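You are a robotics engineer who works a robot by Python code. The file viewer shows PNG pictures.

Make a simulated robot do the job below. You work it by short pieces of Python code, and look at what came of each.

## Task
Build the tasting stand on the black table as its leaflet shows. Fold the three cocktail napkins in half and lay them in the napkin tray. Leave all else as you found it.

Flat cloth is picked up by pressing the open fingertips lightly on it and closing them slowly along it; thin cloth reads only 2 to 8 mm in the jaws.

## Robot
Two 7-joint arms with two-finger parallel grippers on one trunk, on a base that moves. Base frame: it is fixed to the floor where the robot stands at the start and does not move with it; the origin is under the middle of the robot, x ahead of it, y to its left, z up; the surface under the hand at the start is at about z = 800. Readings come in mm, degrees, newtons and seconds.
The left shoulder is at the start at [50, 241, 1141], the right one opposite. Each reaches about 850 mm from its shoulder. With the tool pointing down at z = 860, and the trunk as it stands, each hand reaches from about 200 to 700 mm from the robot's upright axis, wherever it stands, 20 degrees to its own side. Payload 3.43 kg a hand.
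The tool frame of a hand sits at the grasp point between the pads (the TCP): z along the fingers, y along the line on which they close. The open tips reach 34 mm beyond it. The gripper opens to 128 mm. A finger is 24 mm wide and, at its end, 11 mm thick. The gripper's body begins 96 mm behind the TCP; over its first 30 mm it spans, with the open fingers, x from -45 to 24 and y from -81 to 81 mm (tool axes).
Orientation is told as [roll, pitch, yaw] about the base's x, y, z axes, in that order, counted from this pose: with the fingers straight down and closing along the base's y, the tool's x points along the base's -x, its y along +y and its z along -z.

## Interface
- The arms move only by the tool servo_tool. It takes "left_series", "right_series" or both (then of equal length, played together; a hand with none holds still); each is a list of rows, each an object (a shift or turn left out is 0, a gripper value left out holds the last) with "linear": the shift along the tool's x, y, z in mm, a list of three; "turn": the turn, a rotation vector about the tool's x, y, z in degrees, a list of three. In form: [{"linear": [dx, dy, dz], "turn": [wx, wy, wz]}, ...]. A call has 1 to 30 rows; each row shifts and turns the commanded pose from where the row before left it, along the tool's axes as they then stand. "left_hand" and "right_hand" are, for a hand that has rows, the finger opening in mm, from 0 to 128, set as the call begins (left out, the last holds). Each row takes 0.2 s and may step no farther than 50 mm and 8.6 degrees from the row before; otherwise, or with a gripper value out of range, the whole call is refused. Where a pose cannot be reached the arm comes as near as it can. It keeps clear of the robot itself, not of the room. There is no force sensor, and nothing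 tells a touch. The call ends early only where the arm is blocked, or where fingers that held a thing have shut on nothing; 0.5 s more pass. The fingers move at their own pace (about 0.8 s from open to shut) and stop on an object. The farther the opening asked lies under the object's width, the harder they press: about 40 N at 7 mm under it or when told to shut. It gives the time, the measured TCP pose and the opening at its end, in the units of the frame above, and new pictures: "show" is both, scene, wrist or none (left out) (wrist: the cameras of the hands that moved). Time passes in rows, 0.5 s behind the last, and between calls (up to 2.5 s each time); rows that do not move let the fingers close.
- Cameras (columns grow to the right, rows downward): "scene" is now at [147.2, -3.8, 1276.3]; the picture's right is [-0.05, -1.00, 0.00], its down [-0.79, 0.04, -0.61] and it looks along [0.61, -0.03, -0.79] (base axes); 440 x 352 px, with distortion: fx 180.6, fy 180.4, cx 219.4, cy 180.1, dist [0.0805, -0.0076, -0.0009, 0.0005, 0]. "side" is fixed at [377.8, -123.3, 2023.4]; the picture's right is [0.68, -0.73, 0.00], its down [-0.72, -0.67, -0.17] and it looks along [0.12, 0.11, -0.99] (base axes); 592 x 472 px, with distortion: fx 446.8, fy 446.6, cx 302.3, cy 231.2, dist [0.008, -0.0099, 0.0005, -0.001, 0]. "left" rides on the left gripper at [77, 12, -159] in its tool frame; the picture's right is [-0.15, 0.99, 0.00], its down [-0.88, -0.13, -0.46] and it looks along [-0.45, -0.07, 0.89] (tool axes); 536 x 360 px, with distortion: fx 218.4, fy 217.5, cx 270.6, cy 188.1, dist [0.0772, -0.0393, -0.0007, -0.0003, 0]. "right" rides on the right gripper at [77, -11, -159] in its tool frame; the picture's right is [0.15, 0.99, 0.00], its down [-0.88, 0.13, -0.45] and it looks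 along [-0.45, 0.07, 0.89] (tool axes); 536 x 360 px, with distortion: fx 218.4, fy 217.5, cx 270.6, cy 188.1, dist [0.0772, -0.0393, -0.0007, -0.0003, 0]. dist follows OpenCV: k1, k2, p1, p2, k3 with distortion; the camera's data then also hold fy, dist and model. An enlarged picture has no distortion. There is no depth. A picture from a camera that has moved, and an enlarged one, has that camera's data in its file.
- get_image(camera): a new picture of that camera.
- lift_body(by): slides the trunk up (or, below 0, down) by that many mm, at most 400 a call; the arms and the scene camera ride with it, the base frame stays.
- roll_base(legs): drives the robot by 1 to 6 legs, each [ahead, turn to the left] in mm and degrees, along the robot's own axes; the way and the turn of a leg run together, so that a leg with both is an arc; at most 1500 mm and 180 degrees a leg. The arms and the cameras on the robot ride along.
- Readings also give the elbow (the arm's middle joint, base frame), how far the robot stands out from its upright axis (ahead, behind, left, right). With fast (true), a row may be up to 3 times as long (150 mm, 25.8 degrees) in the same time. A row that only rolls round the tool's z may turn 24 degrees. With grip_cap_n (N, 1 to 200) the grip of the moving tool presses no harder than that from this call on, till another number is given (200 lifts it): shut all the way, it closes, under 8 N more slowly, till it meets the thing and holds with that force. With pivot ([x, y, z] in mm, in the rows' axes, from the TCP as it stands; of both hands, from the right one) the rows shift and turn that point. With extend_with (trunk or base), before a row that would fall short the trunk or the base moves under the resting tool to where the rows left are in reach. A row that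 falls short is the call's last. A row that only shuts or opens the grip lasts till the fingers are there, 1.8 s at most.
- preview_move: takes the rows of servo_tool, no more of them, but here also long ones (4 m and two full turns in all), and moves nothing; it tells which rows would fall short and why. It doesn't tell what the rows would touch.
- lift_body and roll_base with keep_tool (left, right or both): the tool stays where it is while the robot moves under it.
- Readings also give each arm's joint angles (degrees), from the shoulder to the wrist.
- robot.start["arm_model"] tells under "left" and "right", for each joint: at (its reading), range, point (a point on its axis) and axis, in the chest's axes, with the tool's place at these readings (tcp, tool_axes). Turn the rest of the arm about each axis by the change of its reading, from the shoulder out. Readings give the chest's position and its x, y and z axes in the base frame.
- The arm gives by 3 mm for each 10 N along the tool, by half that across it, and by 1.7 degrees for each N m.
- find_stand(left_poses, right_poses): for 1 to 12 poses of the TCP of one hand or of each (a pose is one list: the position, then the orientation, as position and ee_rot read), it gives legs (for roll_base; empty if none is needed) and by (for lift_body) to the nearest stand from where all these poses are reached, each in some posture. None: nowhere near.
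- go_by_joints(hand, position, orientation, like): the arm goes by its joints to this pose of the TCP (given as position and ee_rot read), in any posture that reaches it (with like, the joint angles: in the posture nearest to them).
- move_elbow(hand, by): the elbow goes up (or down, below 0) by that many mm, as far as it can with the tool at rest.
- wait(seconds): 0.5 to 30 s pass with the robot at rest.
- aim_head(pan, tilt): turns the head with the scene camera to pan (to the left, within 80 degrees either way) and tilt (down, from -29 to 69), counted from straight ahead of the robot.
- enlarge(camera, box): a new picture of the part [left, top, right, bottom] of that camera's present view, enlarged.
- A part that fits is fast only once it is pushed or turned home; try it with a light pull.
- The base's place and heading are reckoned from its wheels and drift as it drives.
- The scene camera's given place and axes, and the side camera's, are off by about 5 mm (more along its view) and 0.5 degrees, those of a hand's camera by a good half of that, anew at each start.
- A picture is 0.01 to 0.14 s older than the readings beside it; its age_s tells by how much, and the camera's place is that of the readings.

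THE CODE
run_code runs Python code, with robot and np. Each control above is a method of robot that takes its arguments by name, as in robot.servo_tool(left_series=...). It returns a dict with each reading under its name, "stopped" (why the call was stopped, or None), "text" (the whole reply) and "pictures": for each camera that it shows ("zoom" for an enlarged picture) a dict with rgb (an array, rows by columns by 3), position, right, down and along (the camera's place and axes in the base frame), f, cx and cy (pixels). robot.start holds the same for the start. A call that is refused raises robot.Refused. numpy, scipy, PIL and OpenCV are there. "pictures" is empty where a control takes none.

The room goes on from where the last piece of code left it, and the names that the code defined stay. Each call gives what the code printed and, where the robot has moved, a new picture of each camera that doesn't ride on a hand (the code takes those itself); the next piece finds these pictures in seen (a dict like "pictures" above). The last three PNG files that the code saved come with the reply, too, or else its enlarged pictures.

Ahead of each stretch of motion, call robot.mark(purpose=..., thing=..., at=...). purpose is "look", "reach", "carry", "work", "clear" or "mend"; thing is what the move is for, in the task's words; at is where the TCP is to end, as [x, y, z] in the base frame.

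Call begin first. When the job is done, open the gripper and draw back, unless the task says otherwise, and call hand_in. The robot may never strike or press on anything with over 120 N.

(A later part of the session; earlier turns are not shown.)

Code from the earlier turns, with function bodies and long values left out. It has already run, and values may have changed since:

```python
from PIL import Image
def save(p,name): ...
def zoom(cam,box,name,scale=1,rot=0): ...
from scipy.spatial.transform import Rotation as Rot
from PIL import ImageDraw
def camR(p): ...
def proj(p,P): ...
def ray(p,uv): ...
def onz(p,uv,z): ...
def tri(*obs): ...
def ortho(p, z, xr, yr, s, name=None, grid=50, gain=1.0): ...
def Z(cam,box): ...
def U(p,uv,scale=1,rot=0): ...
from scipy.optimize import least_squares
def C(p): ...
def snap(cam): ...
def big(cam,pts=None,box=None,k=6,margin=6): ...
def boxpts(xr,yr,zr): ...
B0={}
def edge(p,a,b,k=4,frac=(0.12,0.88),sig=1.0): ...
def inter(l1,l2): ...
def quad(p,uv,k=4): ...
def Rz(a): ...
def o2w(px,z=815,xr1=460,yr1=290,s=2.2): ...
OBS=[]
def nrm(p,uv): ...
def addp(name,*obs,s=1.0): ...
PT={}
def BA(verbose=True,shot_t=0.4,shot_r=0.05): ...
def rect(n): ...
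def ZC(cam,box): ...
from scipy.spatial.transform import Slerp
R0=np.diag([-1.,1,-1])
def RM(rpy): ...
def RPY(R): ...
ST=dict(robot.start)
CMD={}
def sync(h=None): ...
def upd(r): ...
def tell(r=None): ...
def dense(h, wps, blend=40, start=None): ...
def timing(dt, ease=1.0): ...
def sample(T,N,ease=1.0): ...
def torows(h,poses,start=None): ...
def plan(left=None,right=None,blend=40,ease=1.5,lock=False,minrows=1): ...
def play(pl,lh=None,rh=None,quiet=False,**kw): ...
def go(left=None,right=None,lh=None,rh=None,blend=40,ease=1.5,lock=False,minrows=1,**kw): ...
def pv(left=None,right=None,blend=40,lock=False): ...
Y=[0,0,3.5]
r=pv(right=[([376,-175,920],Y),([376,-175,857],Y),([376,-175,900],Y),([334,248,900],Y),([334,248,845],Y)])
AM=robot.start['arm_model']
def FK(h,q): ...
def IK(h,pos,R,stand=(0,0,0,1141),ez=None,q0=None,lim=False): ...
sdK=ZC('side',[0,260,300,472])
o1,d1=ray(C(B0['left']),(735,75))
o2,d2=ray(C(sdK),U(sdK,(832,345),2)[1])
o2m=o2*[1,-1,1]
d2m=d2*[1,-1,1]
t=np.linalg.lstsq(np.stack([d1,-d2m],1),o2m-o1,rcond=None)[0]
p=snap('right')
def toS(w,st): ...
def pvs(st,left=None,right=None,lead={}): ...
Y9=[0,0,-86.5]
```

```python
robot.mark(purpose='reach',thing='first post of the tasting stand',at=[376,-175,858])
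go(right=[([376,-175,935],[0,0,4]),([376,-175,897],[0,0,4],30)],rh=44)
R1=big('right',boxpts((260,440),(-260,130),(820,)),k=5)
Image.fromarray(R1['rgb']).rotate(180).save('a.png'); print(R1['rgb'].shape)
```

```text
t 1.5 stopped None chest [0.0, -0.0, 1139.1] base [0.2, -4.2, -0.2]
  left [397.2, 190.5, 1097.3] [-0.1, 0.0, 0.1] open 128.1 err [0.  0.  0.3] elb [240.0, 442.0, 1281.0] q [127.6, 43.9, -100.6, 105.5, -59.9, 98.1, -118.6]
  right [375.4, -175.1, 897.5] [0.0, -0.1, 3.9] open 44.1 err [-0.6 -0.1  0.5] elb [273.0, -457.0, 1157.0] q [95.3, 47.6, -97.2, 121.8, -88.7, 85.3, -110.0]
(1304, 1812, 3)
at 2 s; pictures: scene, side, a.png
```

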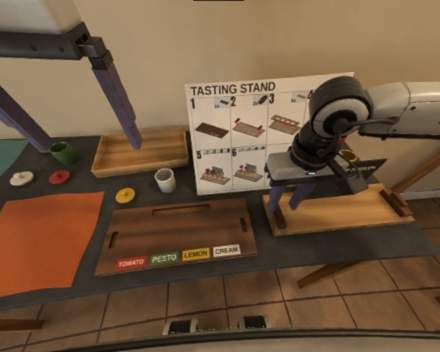

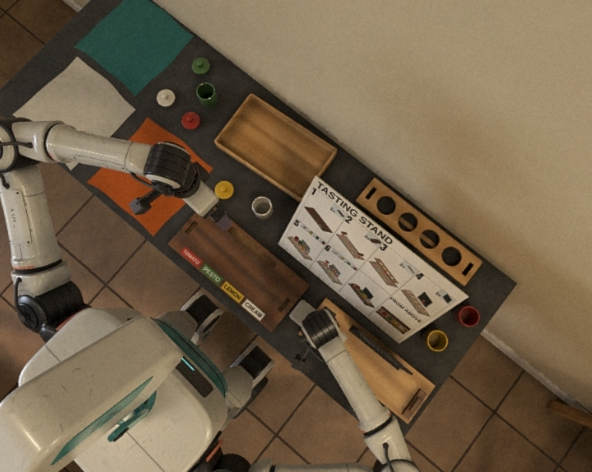

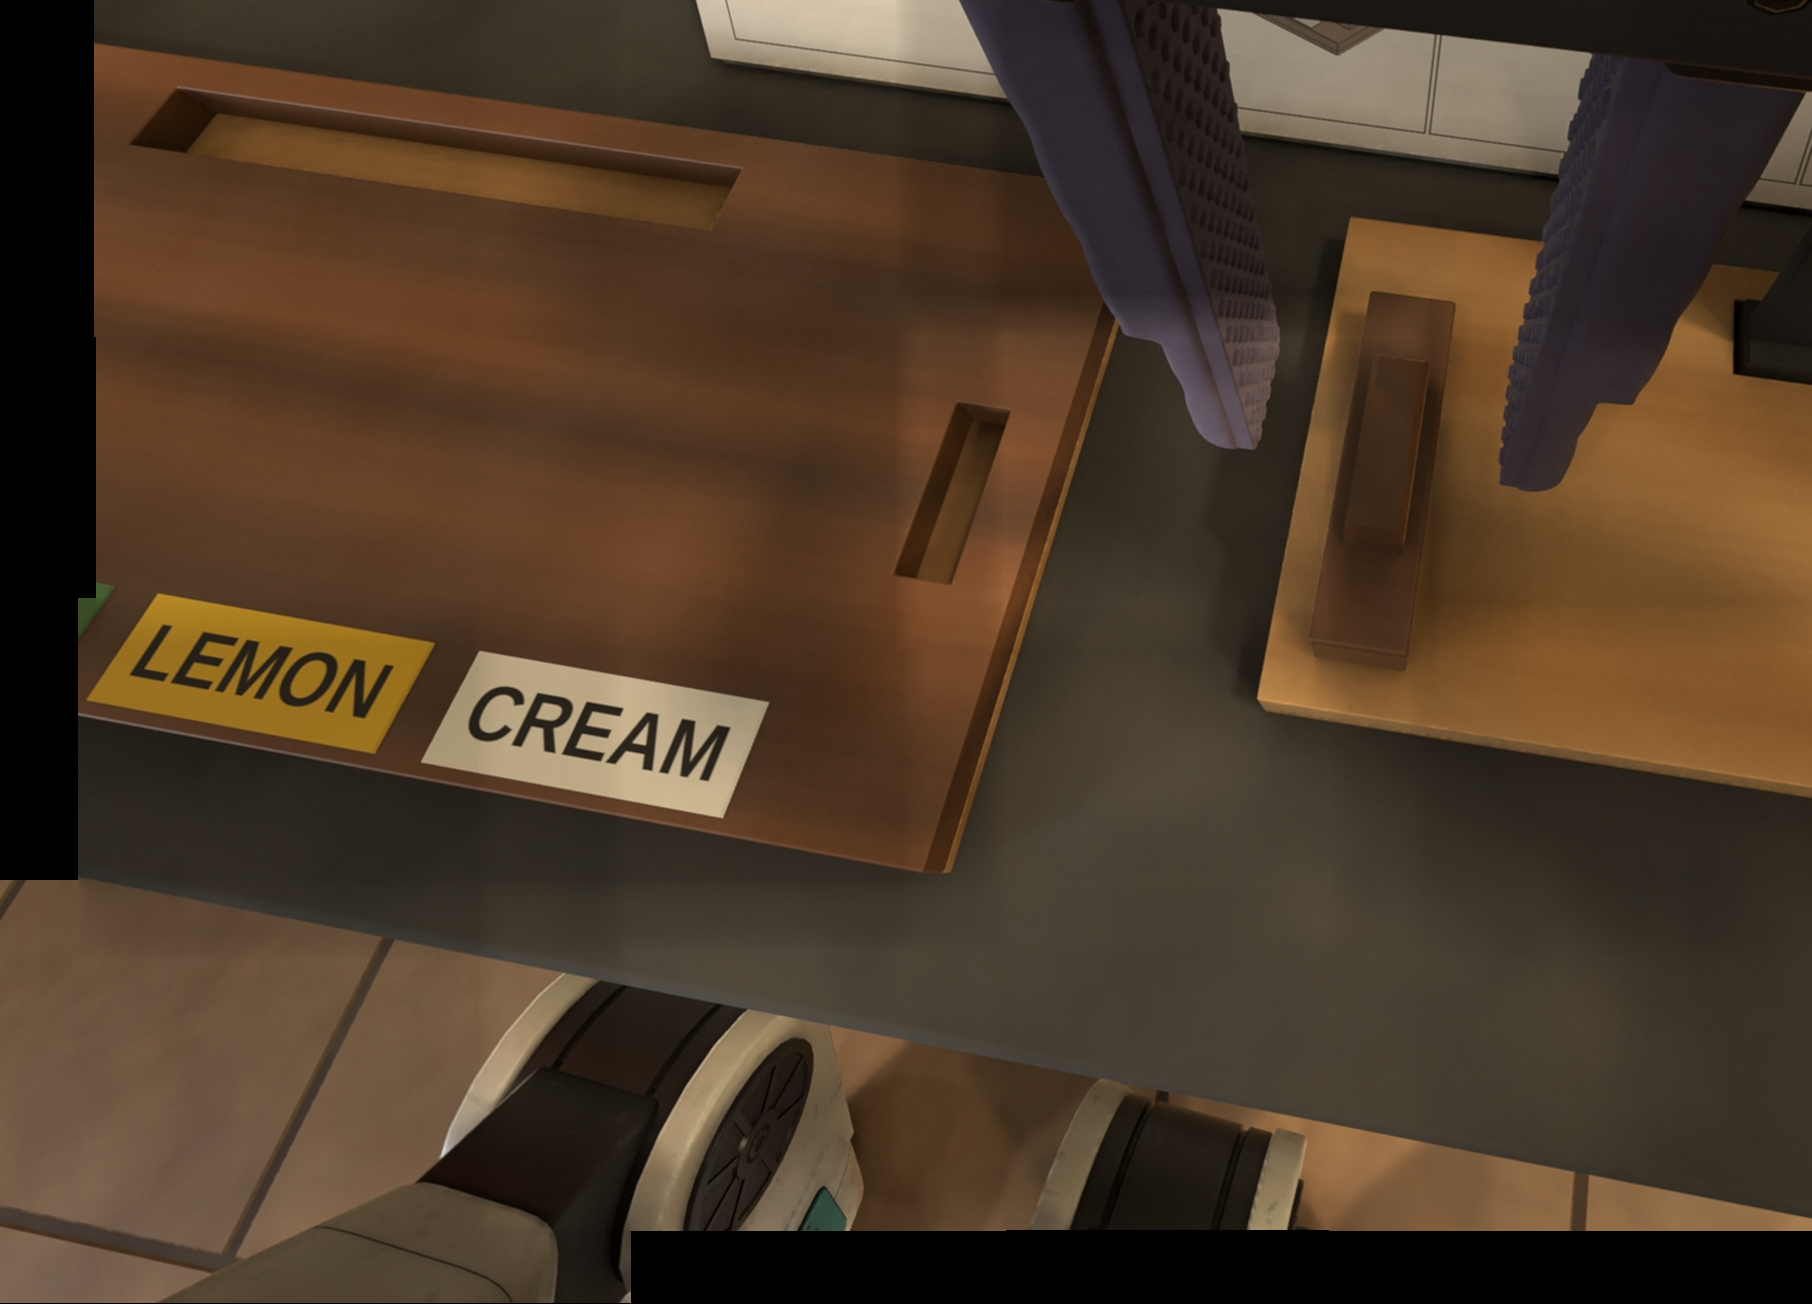

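```python
def addq(p,names,k=5,show=None,s=0.5):
    im=Image.fromarray(p['rgb']); d=ImageDraw.Draw(im)
    for n in names:
        uv=proj(C(p),[PT[n+str(i)] for i in range(4)]); uv2=quad(p,uv,k); uv2=quad(p,uv2,1.5)
        print(n,'shift',(uv2-uv).round(1).tolist())
        for i in range(4): OBS.append((p,uv2[i],n+str(i),s))
        d.polygon([tuple(x) for x in uv2],outline=(0,255,255))
    if show: im.rotate(180 if p['cam'] in('left','right') else 0).save(show)
addq(R1,['lem','cre'],8)
BA()
addq(R1,['slotR','slotS'],3)
for i,uv in enumerate([(1371,291),(1456,301),(1408,654),(1310,639)]): addp('p1_%d'%i,U(R1,uv,1,180))
BA()
for n in ['p1_','slotR','cre']: print(n,rect(n))
def totool(p,h):
    # the corrected camera in the tool frame
    return dict(p,position=None)
Pt,Rt=np.array(ST['right_position']),RM(ST['right_ee_rot'])
for uv in [(1256,449),(1500,484)]:
    o,d=ray(C(R1),U(R1,uv,1,180)[1]); o=Rt.T@(o-Pt); d=Rt.T@d; print('tip in tool',(o+d*(34-o[2])/d[2]).round(2))
p=big('scene',box=[180,70,360,205],k=6); Image.fromarray(p['rgb']).save('a.png')
```

```text
lem shift [[0.3, -4.0], [0.6, -4.5], [0.3, -4.6], [0.5, -4.3]]
cre shift [[0.1, -4.5], [0.0, -4.6], [-0.2, -4.6], [0.1, -4.5]]
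rms 0.45 zb 818.78 +- 2.79
scene [ 2.82 -1.06  2.45  0.41  0.03  0.16] [1.77 1.99 2.3  0.14 0.13 0.14]
side [-1.4   2.04 -2.63  0.4   0.21  0.2 ] [3.47 3.38 3.84 0.17 0.17 0.17]
left [ 1.12  0.58  0.53 -0.04 -0.24  0.09] [1.88 1.83 2.27 0.15 0.12 0.16]
right [-0.71 -0.54 -0.14 -0.14 -0.23 -0.47] [1.73 1.74 2.28 0.1  0.1  0.15]
bad [('left', 'slotR0', array([1.9, 3.5]))]
shots max [0.03 0.2  0.1  0.01 0.01 0.01]
slotR shift [[-0.5, -1.0], [0.3, -1.9], [0.2, -3.2], [-0.9, -1.6]]
slotS shift [[1.5, -1.0], [0.5, -0.6], [1.2, -0.8], [1.3, -0.8]]
rms 0.49 zb 818.95 +- 2.67
scene [ 3.   -1.33  2.52  0.39  0.03  0.15] [1.76 1.96 2.28 0.13 0.13 0.14]
side [-1.48  1.97 -2.48  0.39  0.22  0.18] [3.46 3.37 3.66 0.17 0.17 0.17]
left [ 1.25  0.53  0.68 -0.05 -0.28  0.04] [1.86 1.82 2.27 0.14 0.12 0.16]
right [-0.83 -0.41 -0.19 -0.13 -0.24 -0.48] [1.71 1.72 2.28 0.07 0.1  0.15]
bad [('left', 'slotR0', array([1.9, 3.4]))]
shots max [0.08 0.2  0.13 0.01 0.01 0.02]
p1_ (array([ 376.52, -176.19,  836.02]), np.float64(78.98), np.float64(19.57), np.float64(4.21), np.float64(4.62))
slotR (array([353.83, -81.03, 818.9 ]), np.float64(41.12), np.float64(13.14), np.float64(3.51), np.float64(3.31))
cre (array([289.85, -30.92, 818.97]), np.float64(22.13), np.float64(64.16), np.float64(3.5), np.float64(3.46))
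tip in tool [11.17 22.13 34.  ]
tip in tool [ 10.92 -23.68  34.  ]
at 2 s; pictures: a.png
```

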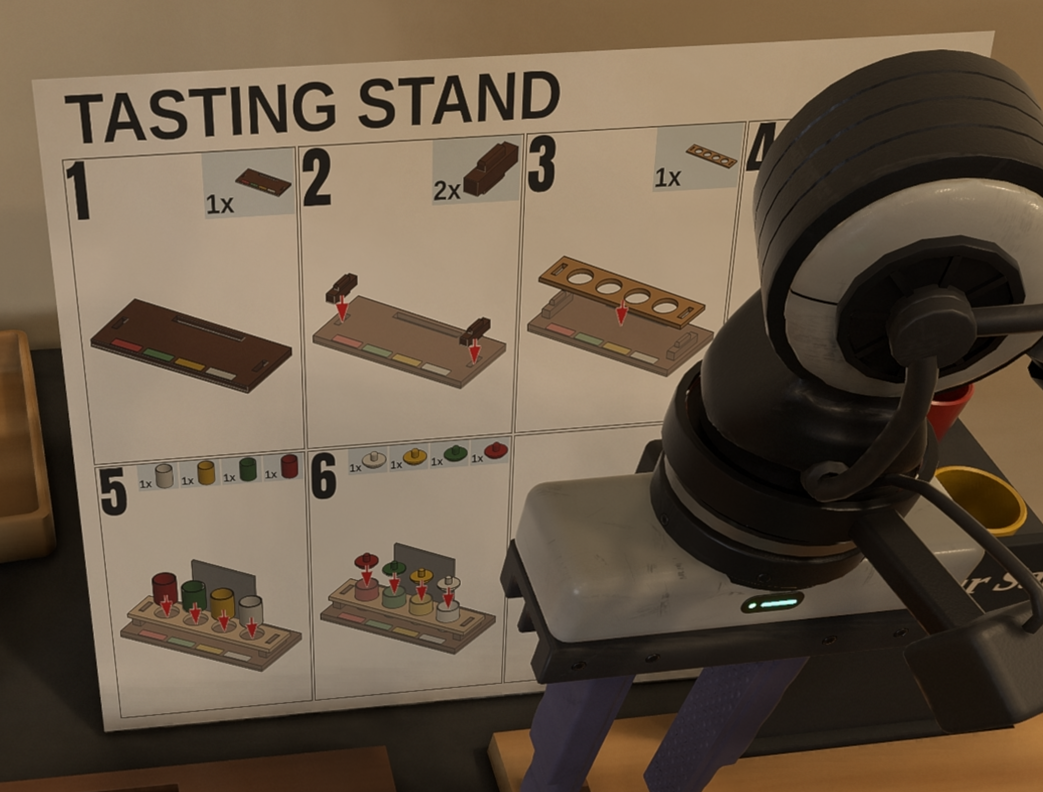

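```python
go(right=[([376.6,-175.4,858],[0,0,4.2],22)])
def grip(lh=None,rh=None,n=1,**kw):
    a=dict(kw); z=[{'linear':[0,0,0],'turn':[0,0,0]}]*n
    if lh is not None: a['left_series']=z; a['left_hand']=lh
    if rh is not None: a['right_series']=z; a['right_hand']=rh
    r=upd(robot.servo_tool(**a)); tell(); return r
grip(rh=0)
R2=big('right',boxpts((320,430),(-220,-50),(820,)),k=6)
Image.fromarray(R2['rgb']).rotate(180).save('a.png'); G1=(np.array(ST['right_position']),RM(ST['right_ee_rot']))
```

```text
t 2.7 stopped None chest [0.0, -0.0, 1139.1] base [0.2, -4.2, -0.2]
  left [397.2, 190.5, 1097.0] [0.0, 0.0, 0.0] open 128.1 err [0. 0. 0.] elb [240.0, 442.0, 1281.0] q [127.6, 43.9, -100.6, 105.6, -59.9, 98.1, -118.6]
  right [376.7, -175.4, 857.6] [-0.1, 0.0, 4.3] open 44.1 err [ 0.1  0.  -0.4] elb [276.0, -455.0, 1138.0] q [90.7, 47.1, -99.9, 120.7, -94.4, 81.8, -110.4]
t 3.6 stopped None chest [0.0, -0.0, 1139.1] base [0.2, -4.2, -0.2]
  left [397.2, 190.5, 1097.0] [0.0, 0.0, 0.1] open 128.1 err [0. 0. 0.] elb [240.0, 442.0, 1281.0] q [127.6, 43.9, -100.6, 105.6, -59.9, 98.1, -118.6]
  right [376.6, -175.4, 857.9] [-0.1, 0.0, 4.4] open 18.6 err [ 0.   0.  -0.1] elb [276.0, -455.0, 1138.0] q [90.7, 47.1, -99.8, 120.8, -94.4, 81.8, -110.4]
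at 4 s; pictures: scene, side, a.png
```

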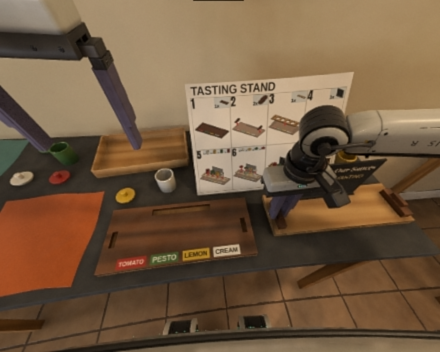

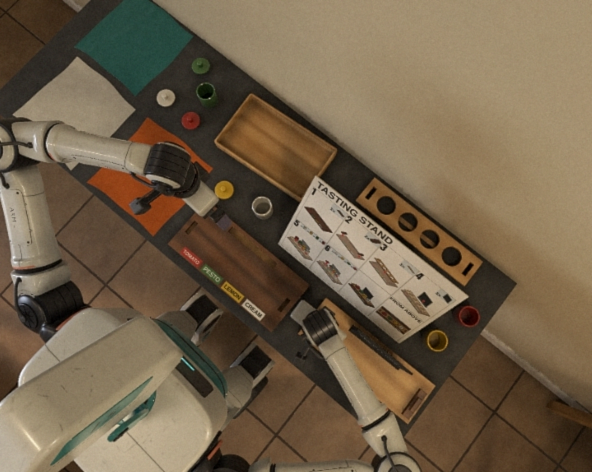

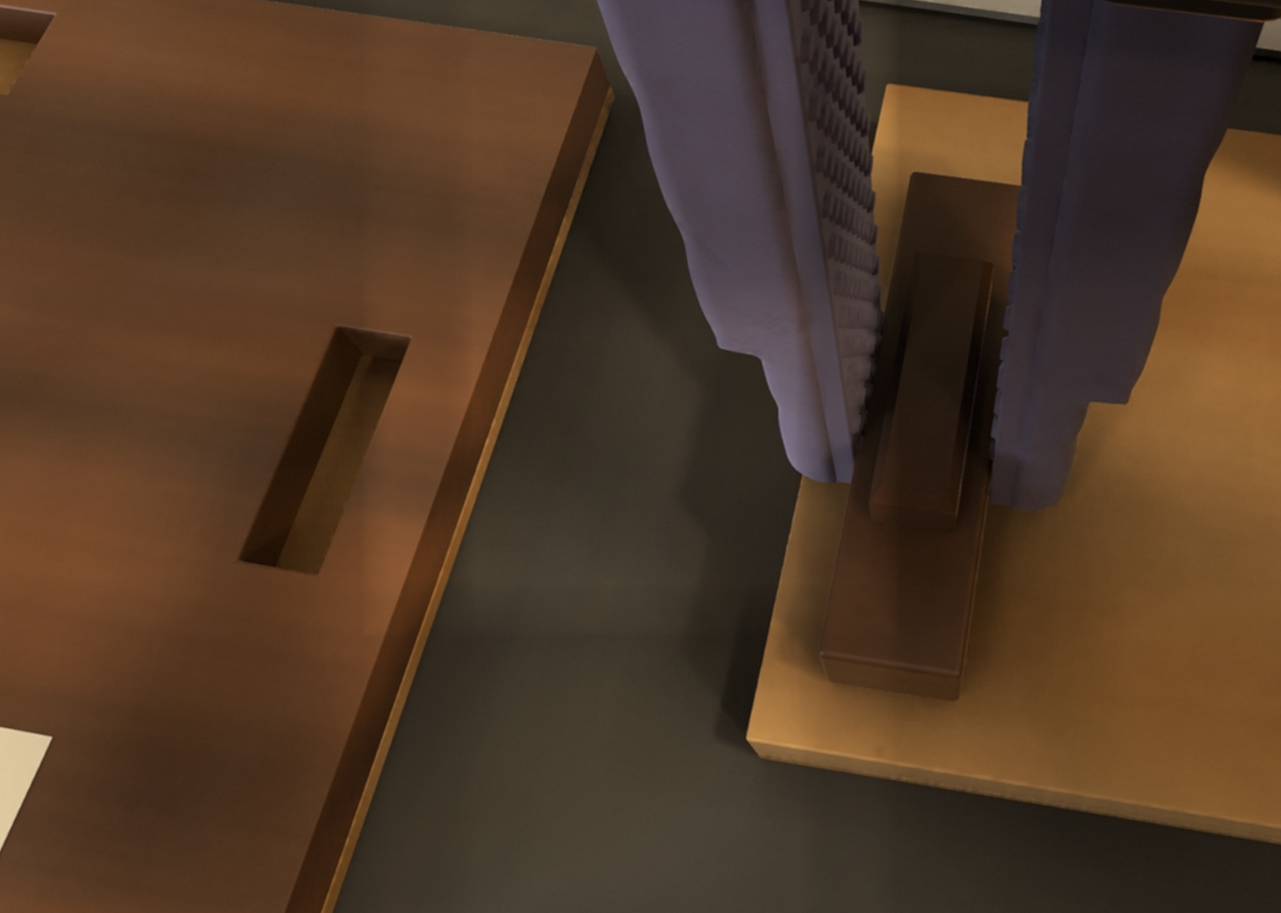

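```python
addq(R2,['slotR'],4,show='a.png')
BA()
print(rect('slotR'),rect('p1_'))
zb=PT['slotR0'][2]; c=C(R2)
for nm,uv,z in [('botFL',(828,681),zb),('botFR',(959,699),zb),('topFL',(820,652),zb+17),('topFR',(963,671),zb+17),('topBL',(912,172),zb+17),('tenBL',(919,252),zb+28.3),('tenBR',(981,260),zb+28.3),('tenFL',(880,500),zb+28.3),('tenFR',(948,508),zb+28.3)]:
    P=onz(c,U(R2,uv,1,180)[1],z); print(nm,P.round(2),(G1[1].T@(P-G1[0])).round(2))
im=Image.fromarray(R2['rgb']).rotate(180).crop((780,150,1080,730)); im=im.resize((600,1160),Image.LANCZOS); Image.fromarray(np.clip(np.asarray(im)*2.0,0,255).astype(np.uint8)).save('a.png')
```

```text
slotR shift [[-1.9, -2.1], [-1.6, -1.7], [-1.7, -2.3], [-2.4, -1.6]]
rms 0.48 zb 818.35 +- 2.52
scene [ 3.05 -1.2   2.44  0.39  0.03  0.15] [1.76 1.95 2.27 0.13 0.13 0.14]
side [-1.33  1.82 -3.41  0.39  0.22  0.18] [3.45 3.37 3.38 0.16 0.17 0.17]
left [ 1.46  0.51  0.72 -0.05 -0.28  0.04] [1.82 1.82 2.26 0.14 0.12 0.16]
right [-1.05 -0.41 -0.03 -0.13 -0.24 -0.48] [1.67 1.71 2.27 0.07 0.09 0.15]
bad [('left', 'slotR0', array([1.9, 3.4]))]
shots max [0.11 0.2  0.2  0.01 0.02 0.02]
(array([353.94, -81.18, 818.3 ]), np.float64(41.19), np.float64(13.14), np.float64(3.52), np.float64(3.19)) (array([ 376.67, -176.46,  835.46]), np.float64(79.07), np.float64(19.59), np.float64(4.21), np.float64(4.62))
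botFL [ 335.95 -169.81  818.37] [40.1   8.76 39.51]
botFR [ 337.83 -189.35  818.37] [ 39.72 -10.86  39.54]
topFL [ 336.36 -169.72  835.37] [39.69  8.79 22.51]
topFR [ 338.32 -189.39  835.37] [ 39.24 -10.97  22.54]
topBL [ 415.58 -163.59  835.37] [-39.77   8.83  22.51]
tenBL [ 394.73 -169.8   846.67] [-18.51   4.21  11.22]
tenBR [ 395.53 -179.11  846.67] [-18.59  -5.13  11.23]
tenFL [ 355.71 -173.67  846.67] [20.7   3.35 11.22]
tenFR [ 356.71 -182.92  846.67] [20.4  -5.95 11.24]
at 4 s; pictures: a.png
```

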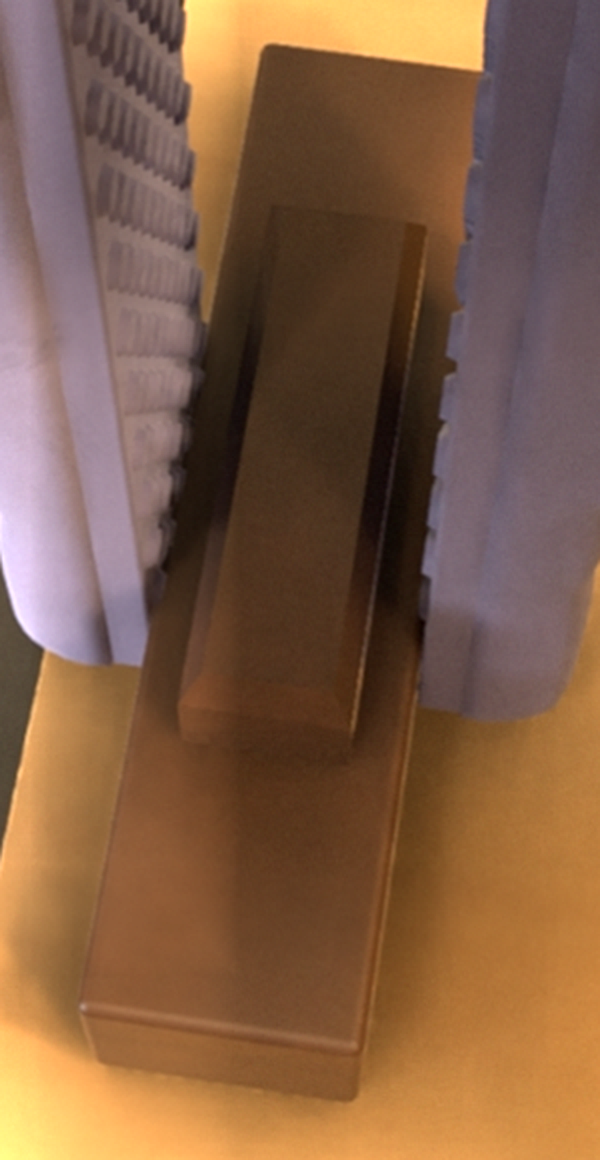

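```python
robot.mark(purpose='carry',thing='first post of the tasting stand',at=[353.9,-80.1,858])
go(right=[([376.6,-175.4,896],[0,0,4.2],22),([353.9,-80.1,896],Y),([353.9,-80.1,875],Y,20)],blend=[14,14])
R3=big('right',boxpts((270,420),(-130,10),(820,)),k=6)
Image.fromarray(R3['rgb']).rotate(180).save('a.png')
p=big('scene',boxpts((300,400),(-110,-50),(815,870)),k=6); Image.fromarray(p['rgb']).resize((p['rgb'].shape[1]*2,p['rgb'].shape[0]*2),Image.LANCZOS).save('b.png'); S3=p
```

```text
t 5.5 stopped None chest [-0.1, -0.1, 1140.9] base [0.2, -4.2, -0.2]
  left [397.0, 190.5, 1096.8] [0.0, 0.0, 0.1] open 128.1 err [-0.2  0.  -0.2] elb [240.0, 442.0, 1282.0] q [127.4, 44.0, -100.7, 105.8, -60.1, 97.9, -118.6]
  right [353.7, -80.1, 874.3] [-0.1, 0.0, 3.3] open 18.6 err [-0.2  0.  -0.7] elb [329.0, -377.0, 1147.0] q [91.8, 29.6, -97.9, 118.8, -92.1, 83.2, -94.2]
at 5 s; pictures: scene, side, a.png, b.png
```

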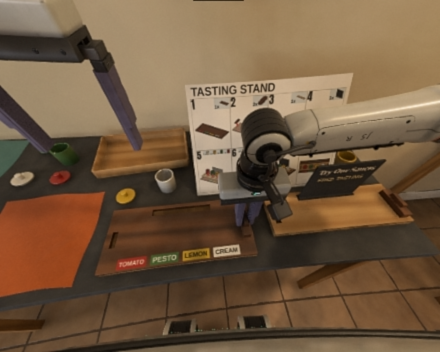

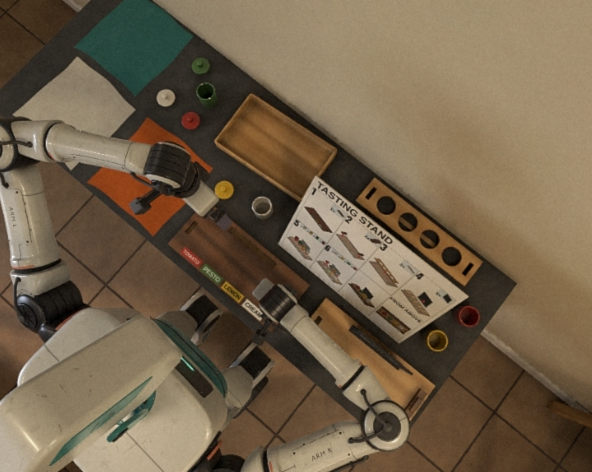

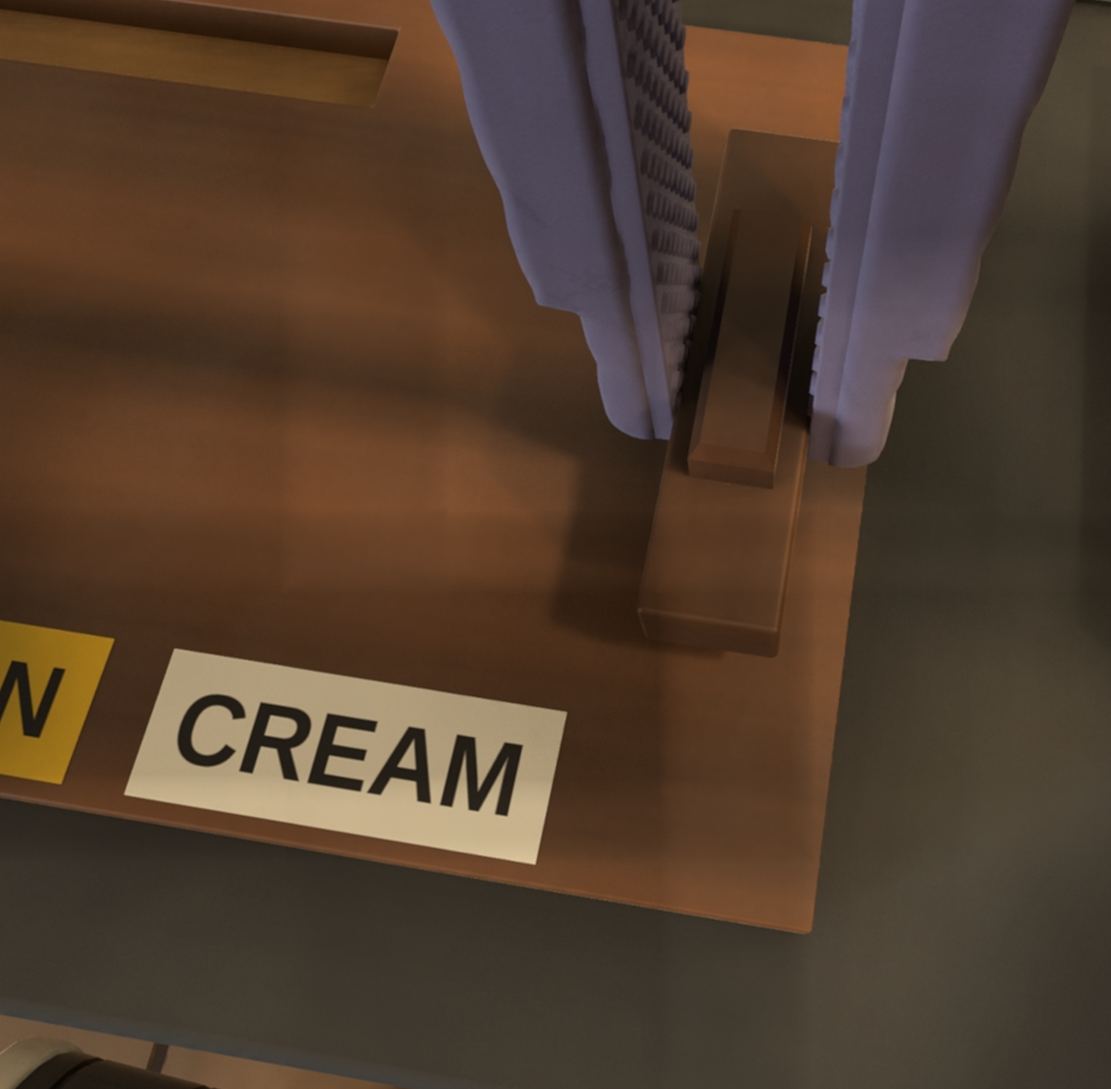

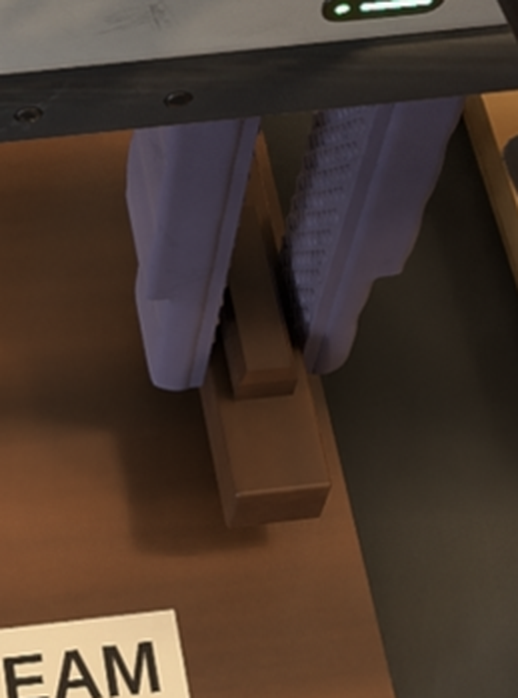

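```python
def chk(p,names,k=6):
    out=[]
    for n in names:
        P=np.array([PT[n+str(i)] for i in range(4)]); uv=proj(C(p),P); uv2=quad(p,quad(p,uv,k),1.5)
        Q=np.array([onz(C(p),u,P[0,2]) for u in uv2]); print(n,'seen-model',(Q-P)[:,:2].round(2).tolist()); out.append((P,Q))
    return out
chk(R3,['cre'])
Pt,Rt=np.array(ST['right_position']),RM(ST['right_ee_rot'])
for uv,zt in [((639,609),22.5),((782,628),22.5),((730,129),22.5)]:
    o,d=ray(C(R3),U(R3,uv,1,180)[1]); P=o+d*((Pt[2]-zt)-o[2])/d[2]; print(P.round(2),(Rt.T@(P-Pt)).round(2))
```

```text
cre seen-model [[-0.1, -0.01], [-0.26, 0.06], [-0.22, 0.06], [-0.11, -0.02]]
[313.56 -73.58 851.8 ] [39.7   8.86 22.48]
[315.17 -93.28 851.8 ] [ 39.23 -10.91  22.52]
[392.89 -68.7  851.8 ] [-39.78   9.16  22.48]
at 5 s; pictures: none, as the robot has not moved
```

```python
robot.mark(purpose='work',thing='first post, press home',at=[353.9,-80.1,857])
go(right=[([353.9,-80.1,853],Y,7)],ease=1)
```

```text
t 6.7 stopped None chest [-0.7, -0.1, 1140.9] base [0.2, -4.2, -0.2]
  left [396.4, 190.4, 1097.4] [0.0, 0.0, 0.0] open 128.1 err [-0.8 -0.1  0.4] elb [240.0, 442.0, 1282.0] q [127.4, 43.9, -100.7, 105.8, -60.1, 97.9, -118.6]
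  right [353.6, -80.0, 857.9] [0.0, 0.0, 3.3] open 18.6 err [-0.3  0.1  4.9] elb [330.0, -376.0, 1137.0] q [89.8, 29.4, -99.1, 118.2, -94.4, 82.0, -94.2]
at 7 s; pictures: scene, side
```

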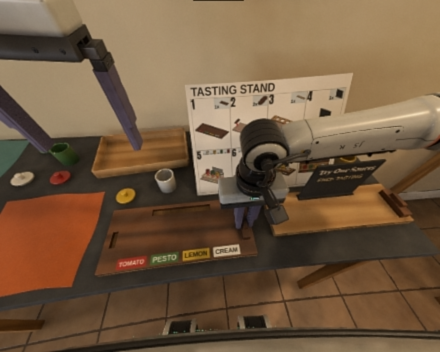

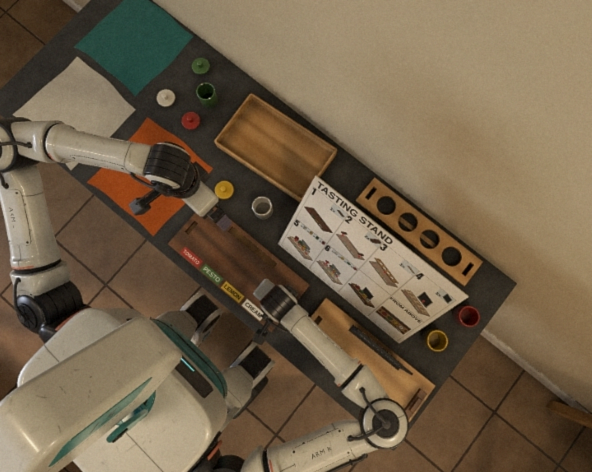

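```python
def show(p,name,sc=1,gain=1,crop=None):
    im=Image.fromarray(np.clip(p['rgb']*float(gain),0,255).astype(np.uint8))
    if p['cam'] in('left','right'): im=im.rotate(180)
    if crop: im=im.crop(crop)
    if sc!=1: im=im.resize((int(im.width*sc),int(im.height*sc)),Image.LANCZOS)
    im.save(name)
R4=big('right',boxpts((270,420),(-130,10),(820,)),k=6); show(R4,'a.png',gain=1.5)
S4=big('scene',boxpts((300,400),(-110,-50),(815,860)),k=6); show(S4,'b.png',2,1.5)
chk(R4,['cre'])
Pt,Rt=np.array(ST['right_position']),RM(ST['right_ee_rot'])
print('post bottom in tool z',39.5,'-> world',Pt[2]-39.5,'base',PT['cre0'][2])
```

```text
cre seen-model [[-0.45, -0.07], [-0.45, 0.05], [-0.49, 0.04], [-0.39, -0.11]]
post bottom in tool z 39.5 -> world 818.4 base 818.3887757175389
at 7 s; pictures: a.png, b.png
```

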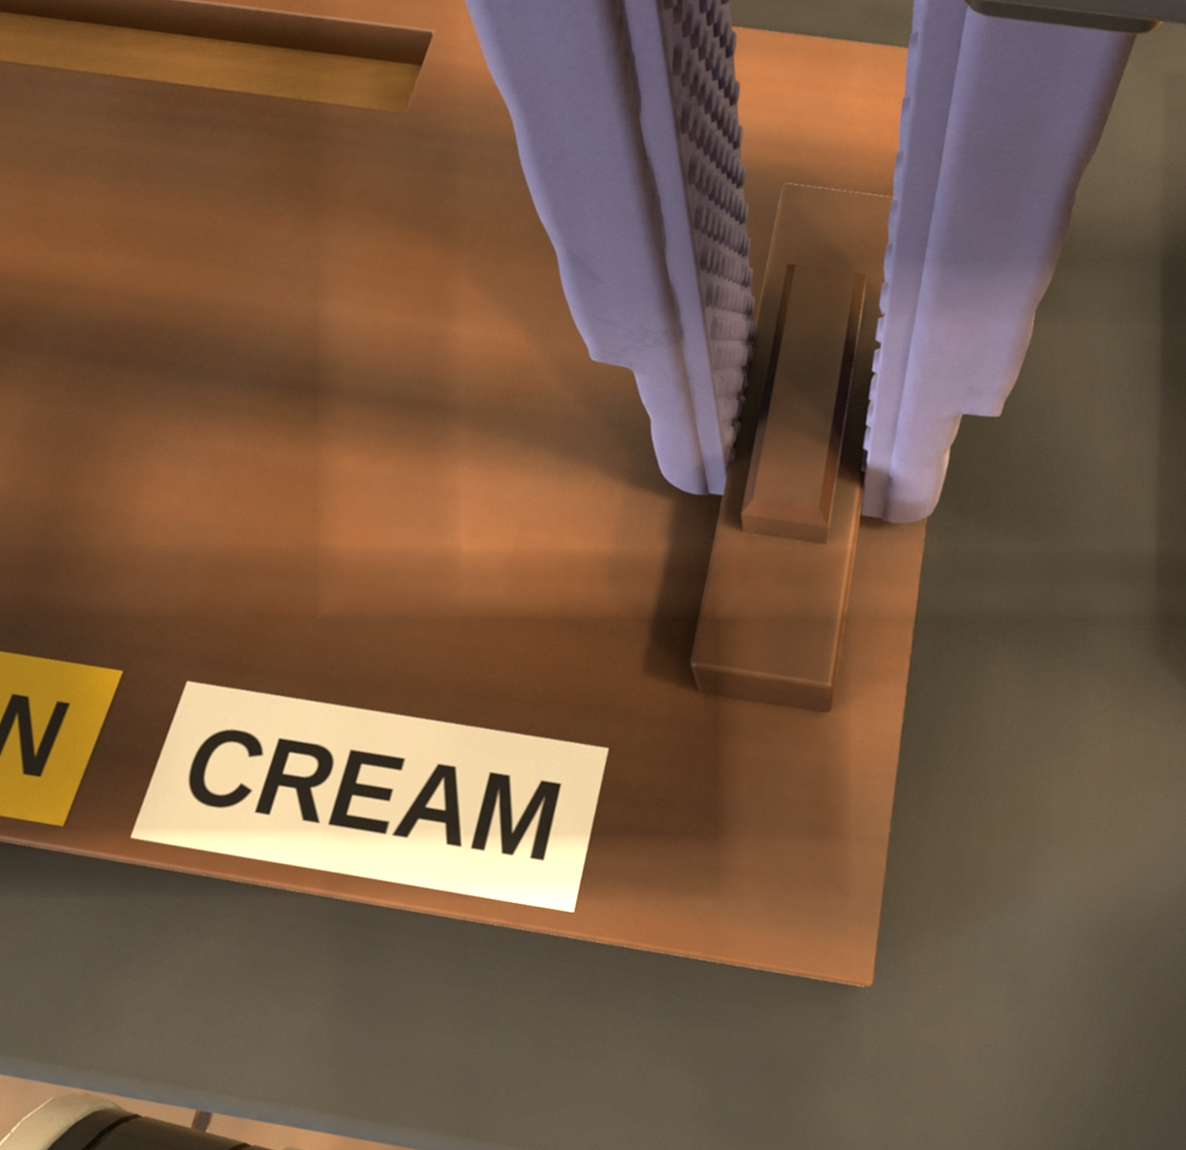

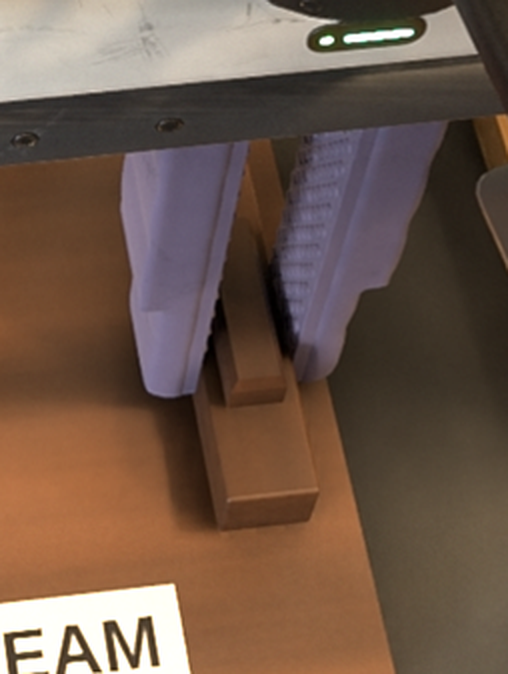

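```python
go(right=[([353.9,-80.1,844.5],Y,6)],ease=0.7)
R5=big('right',boxpts((270,420),(-130,10),(820,)),k=6); show(R5,'a.png',gain=1.5)
chk(R5,['cre']);
```

```text
t 7.5 stopped None chest [-1.8, -0.1, 1140.9] base [0.2, -4.2, -0.2]
  left [395.5, 190.4, 1097.5] [0.0, -0.1, 0.0] open 128.1 err [-1.7 -0.1  0.5] elb [240.0, 442.0, 1282.0] q [127.4, 44.0, -100.8, 105.8, -60.1, 97.8, -118.5]
  right [353.6, -80.0, 857.9] [0.0, 0.0, 3.3] open 18.6 err [-0.3  0.1 13.4] elb [330.0, -376.0, 1136.0] q [89.7, 29.4, -99.0, 118.0, -94.5, 82.1, -94.3]
cre seen-model [[-0.42, -0.1], [-0.42, 0.01], [-0.47, 0.04], [-0.37, -0.11]]
at 8 s; pictures: scene, side, a.png
```

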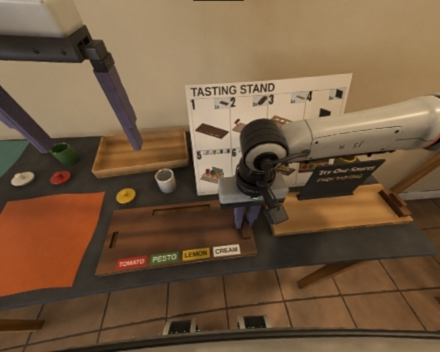

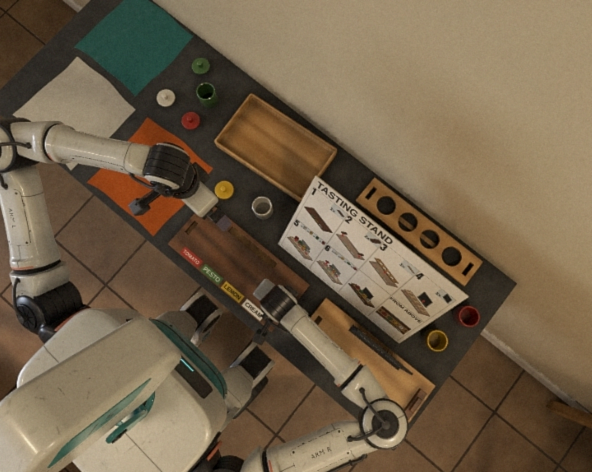

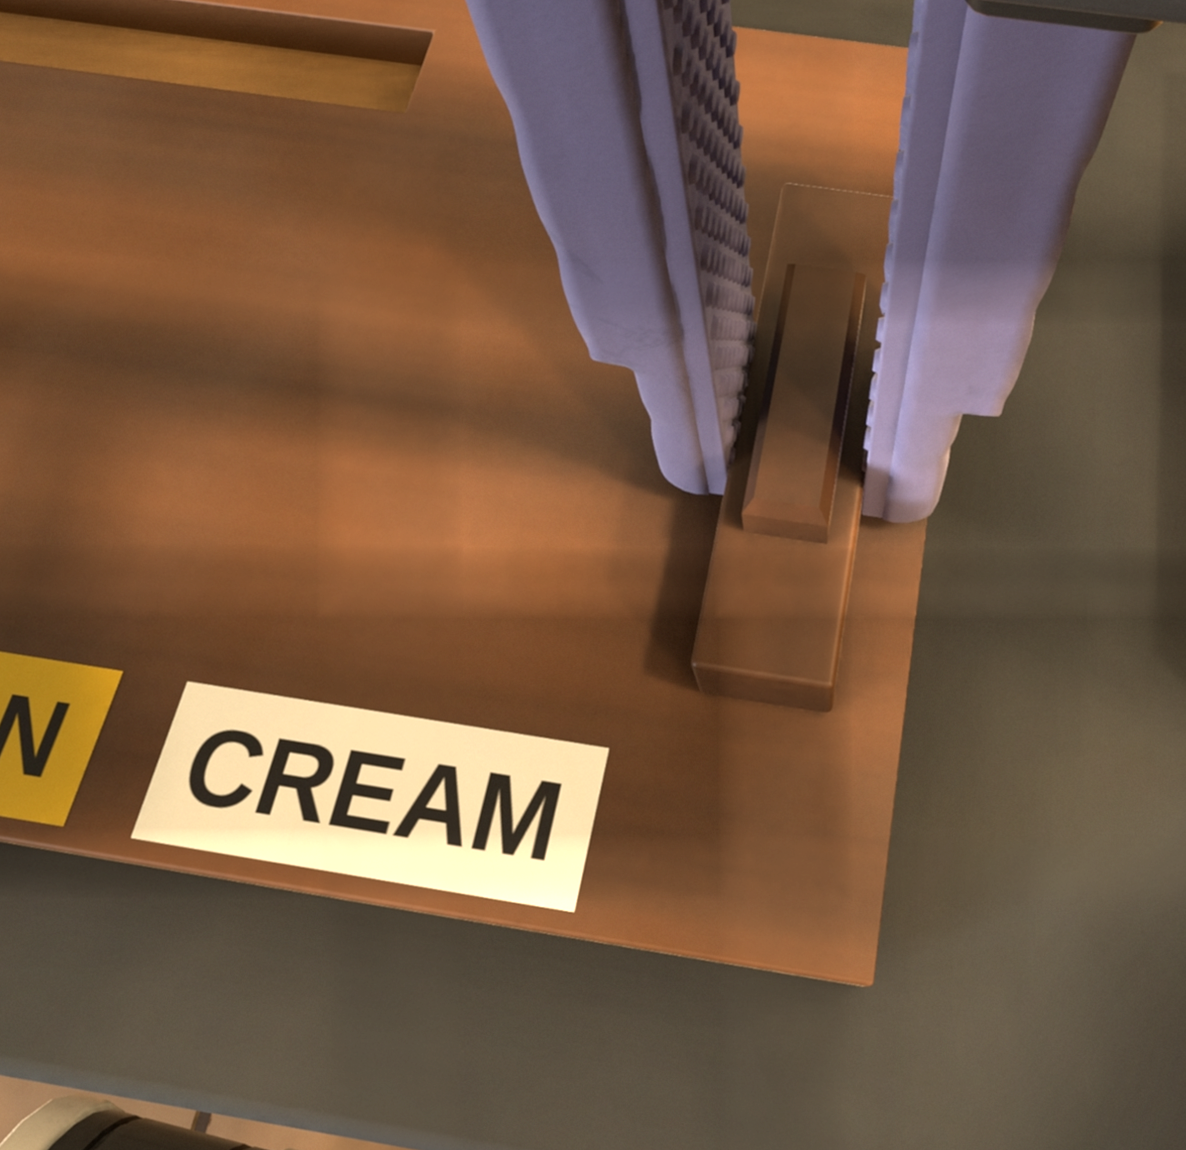

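```python
go(right=[([353.7,-80.1,860.5],Y,10)],ease=0.7)
R6=big('right',boxpts((270,420),(-130,10),(820,)),k=6); show(R6,'a.png',gain=1.5)
chk(R6,['cre']);
```

```text
t 8.5 stopped None chest [-0.0, 0.0, 1140.2] base [0.2, -4.2, -0.2]
  left [397.1, 190.7, 1097.5] [-0.1, 0.0, 0.1] open 128.1 err [-0.1  0.2  0.5] elb [240.0, 442.0, 1282.0] q [127.5, 43.9, -100.7, 105.7, -60.0, 98.0, -118.6]
  right [353.5, -80.0, 859.9] [0.0, 0.0, 3.3] open 18.6 err [-0.2  0.1 -0.6] elb [330.0, -377.0, 1138.0] q [90.1, 29.5, -98.8, 118.5, -94.1, 82.3, -94.1]
cre seen-model [[-0.28, -0.12], [-0.28, -0.08], [-0.33, -0.05], [-0.22, -0.16]]
at 8 s; pictures: scene, side, a.png
```

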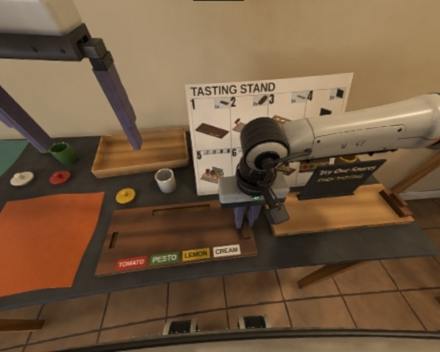

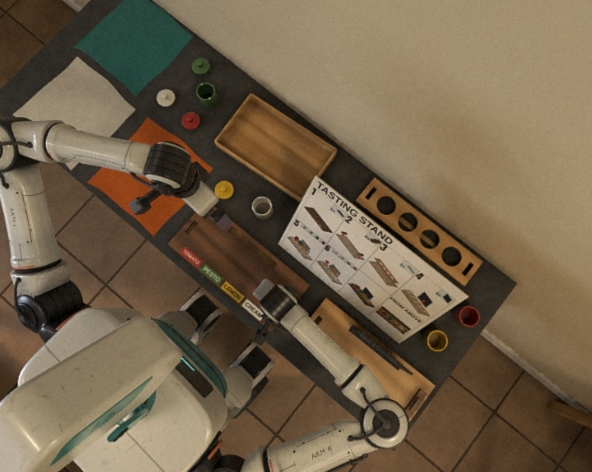

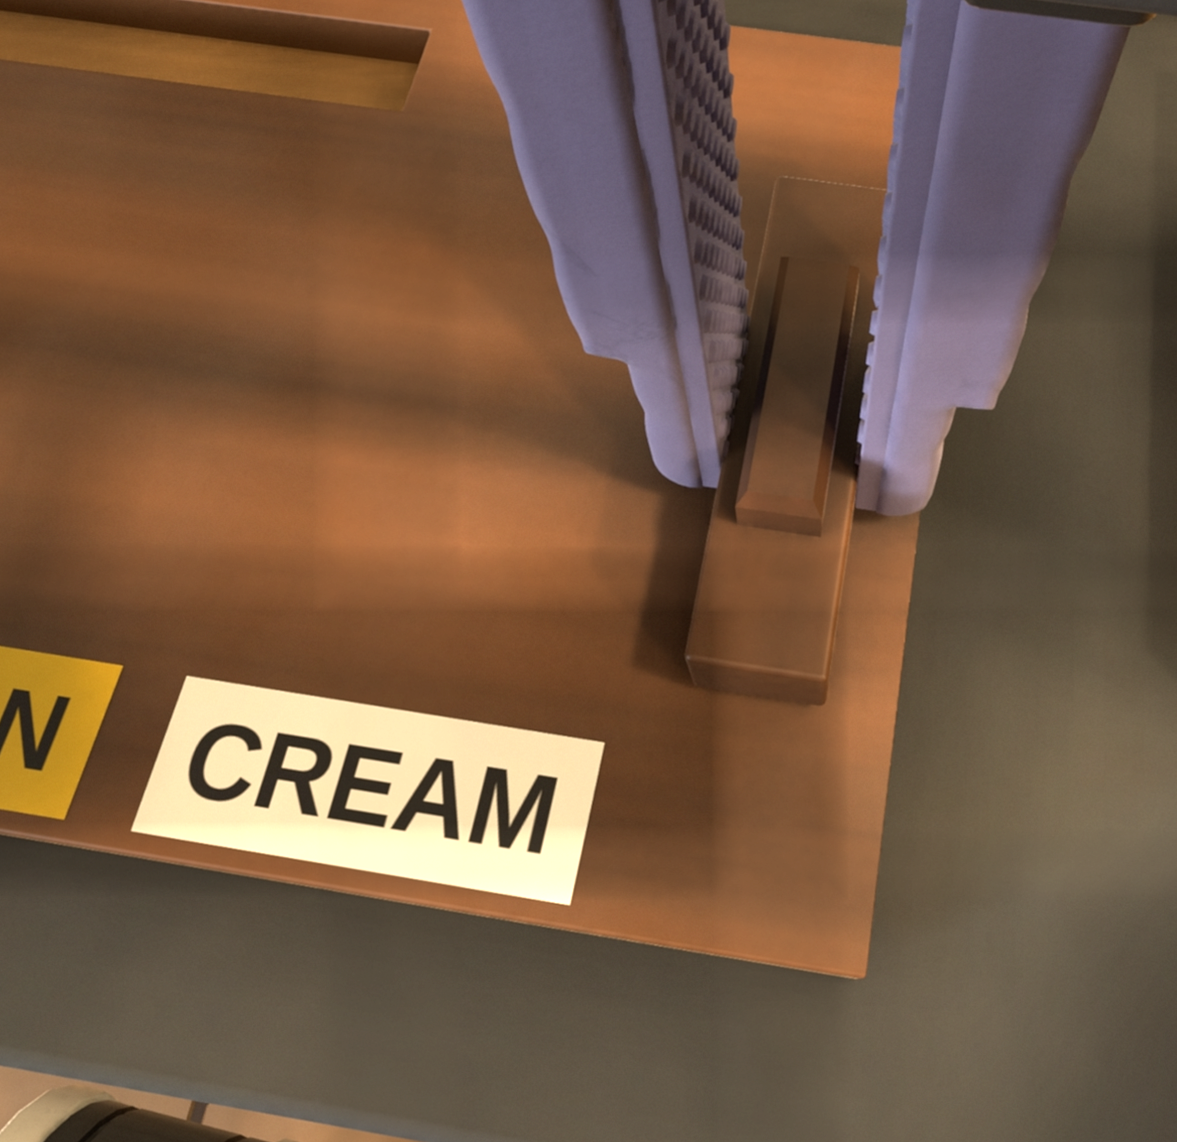

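```python
def cropz(p,P,half=40,sc=8,gain=2.0):
    uv=proj(C(p),P)[0]; x0,y0=int(uv[0])-half,int(uv[1])-half
    im=Image.fromarray(np.clip(p['rgb']*gain,0,255).astype(np.uint8)).crop((x0,y0,x0+2*half,y0+2*half)).resize((2*half*sc,2*half*sc),Image.BICUBIC)
    return im,(x0,y0,sc)
# holder top against base top, from edge fits of the holder's left corners
def corner(p,P,d1,d2,k=5):
    P=np.array(P,float); u=proj(C(p),[P,P+d1,P+d2]); l1=edge(p,u[0],u[1],k); l2=edge(p,u[0],u[2],k); return inter(l1,l2)
ex=np.array([np.cos(.074),np.sin(.074),0]); ey=np.array([-np.sin(.074),np.cos(.074),0])
FL=onz(C(R2),U(R2,(747,739),1,180)[1],818.4); BL=onz(C(R2),U(R2,(886,84),1,180)[1],818.4)
for nm,P,d1 in [('FL',FL,ex*25),('BL',BL,-ex*8)]:
    ob=[(C(p),corner(p,P,d1,-ey*14,2.5)) for p in [B0['left'],B0['right'],B0['scene'],R1,R2]]
    print(nm,P.round(1),tri(*ob))
Lp=big('left',boxpts((300,400),(-110,-50),(815,860)),k=6); show(Lp,'a.png',3,2)
a,_=cropz(R5,[315,-83,822],110,4,2.5); b,_=cropz(R6,[315,-83,824],110,4,2.5)
Image.fromarray(np.hstack([np.asarray(a.rotate(180)),np.asarray(b.rotate(180))])).save('b.png')
```

```text
FL [ 325.3 -160.5  818.4] (array([ 325.2, -160. ,  817.8]), [0.0, 0.4, 0.3, 0.1, 0.1])
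BL [ 444.4 -151.5  818.4] (array([ 445.2, -151. ,  817.7]), [0.4, 0.2, 0.7, 0.1, 0.3])
at 8 s; pictures: a.png, b.png
```

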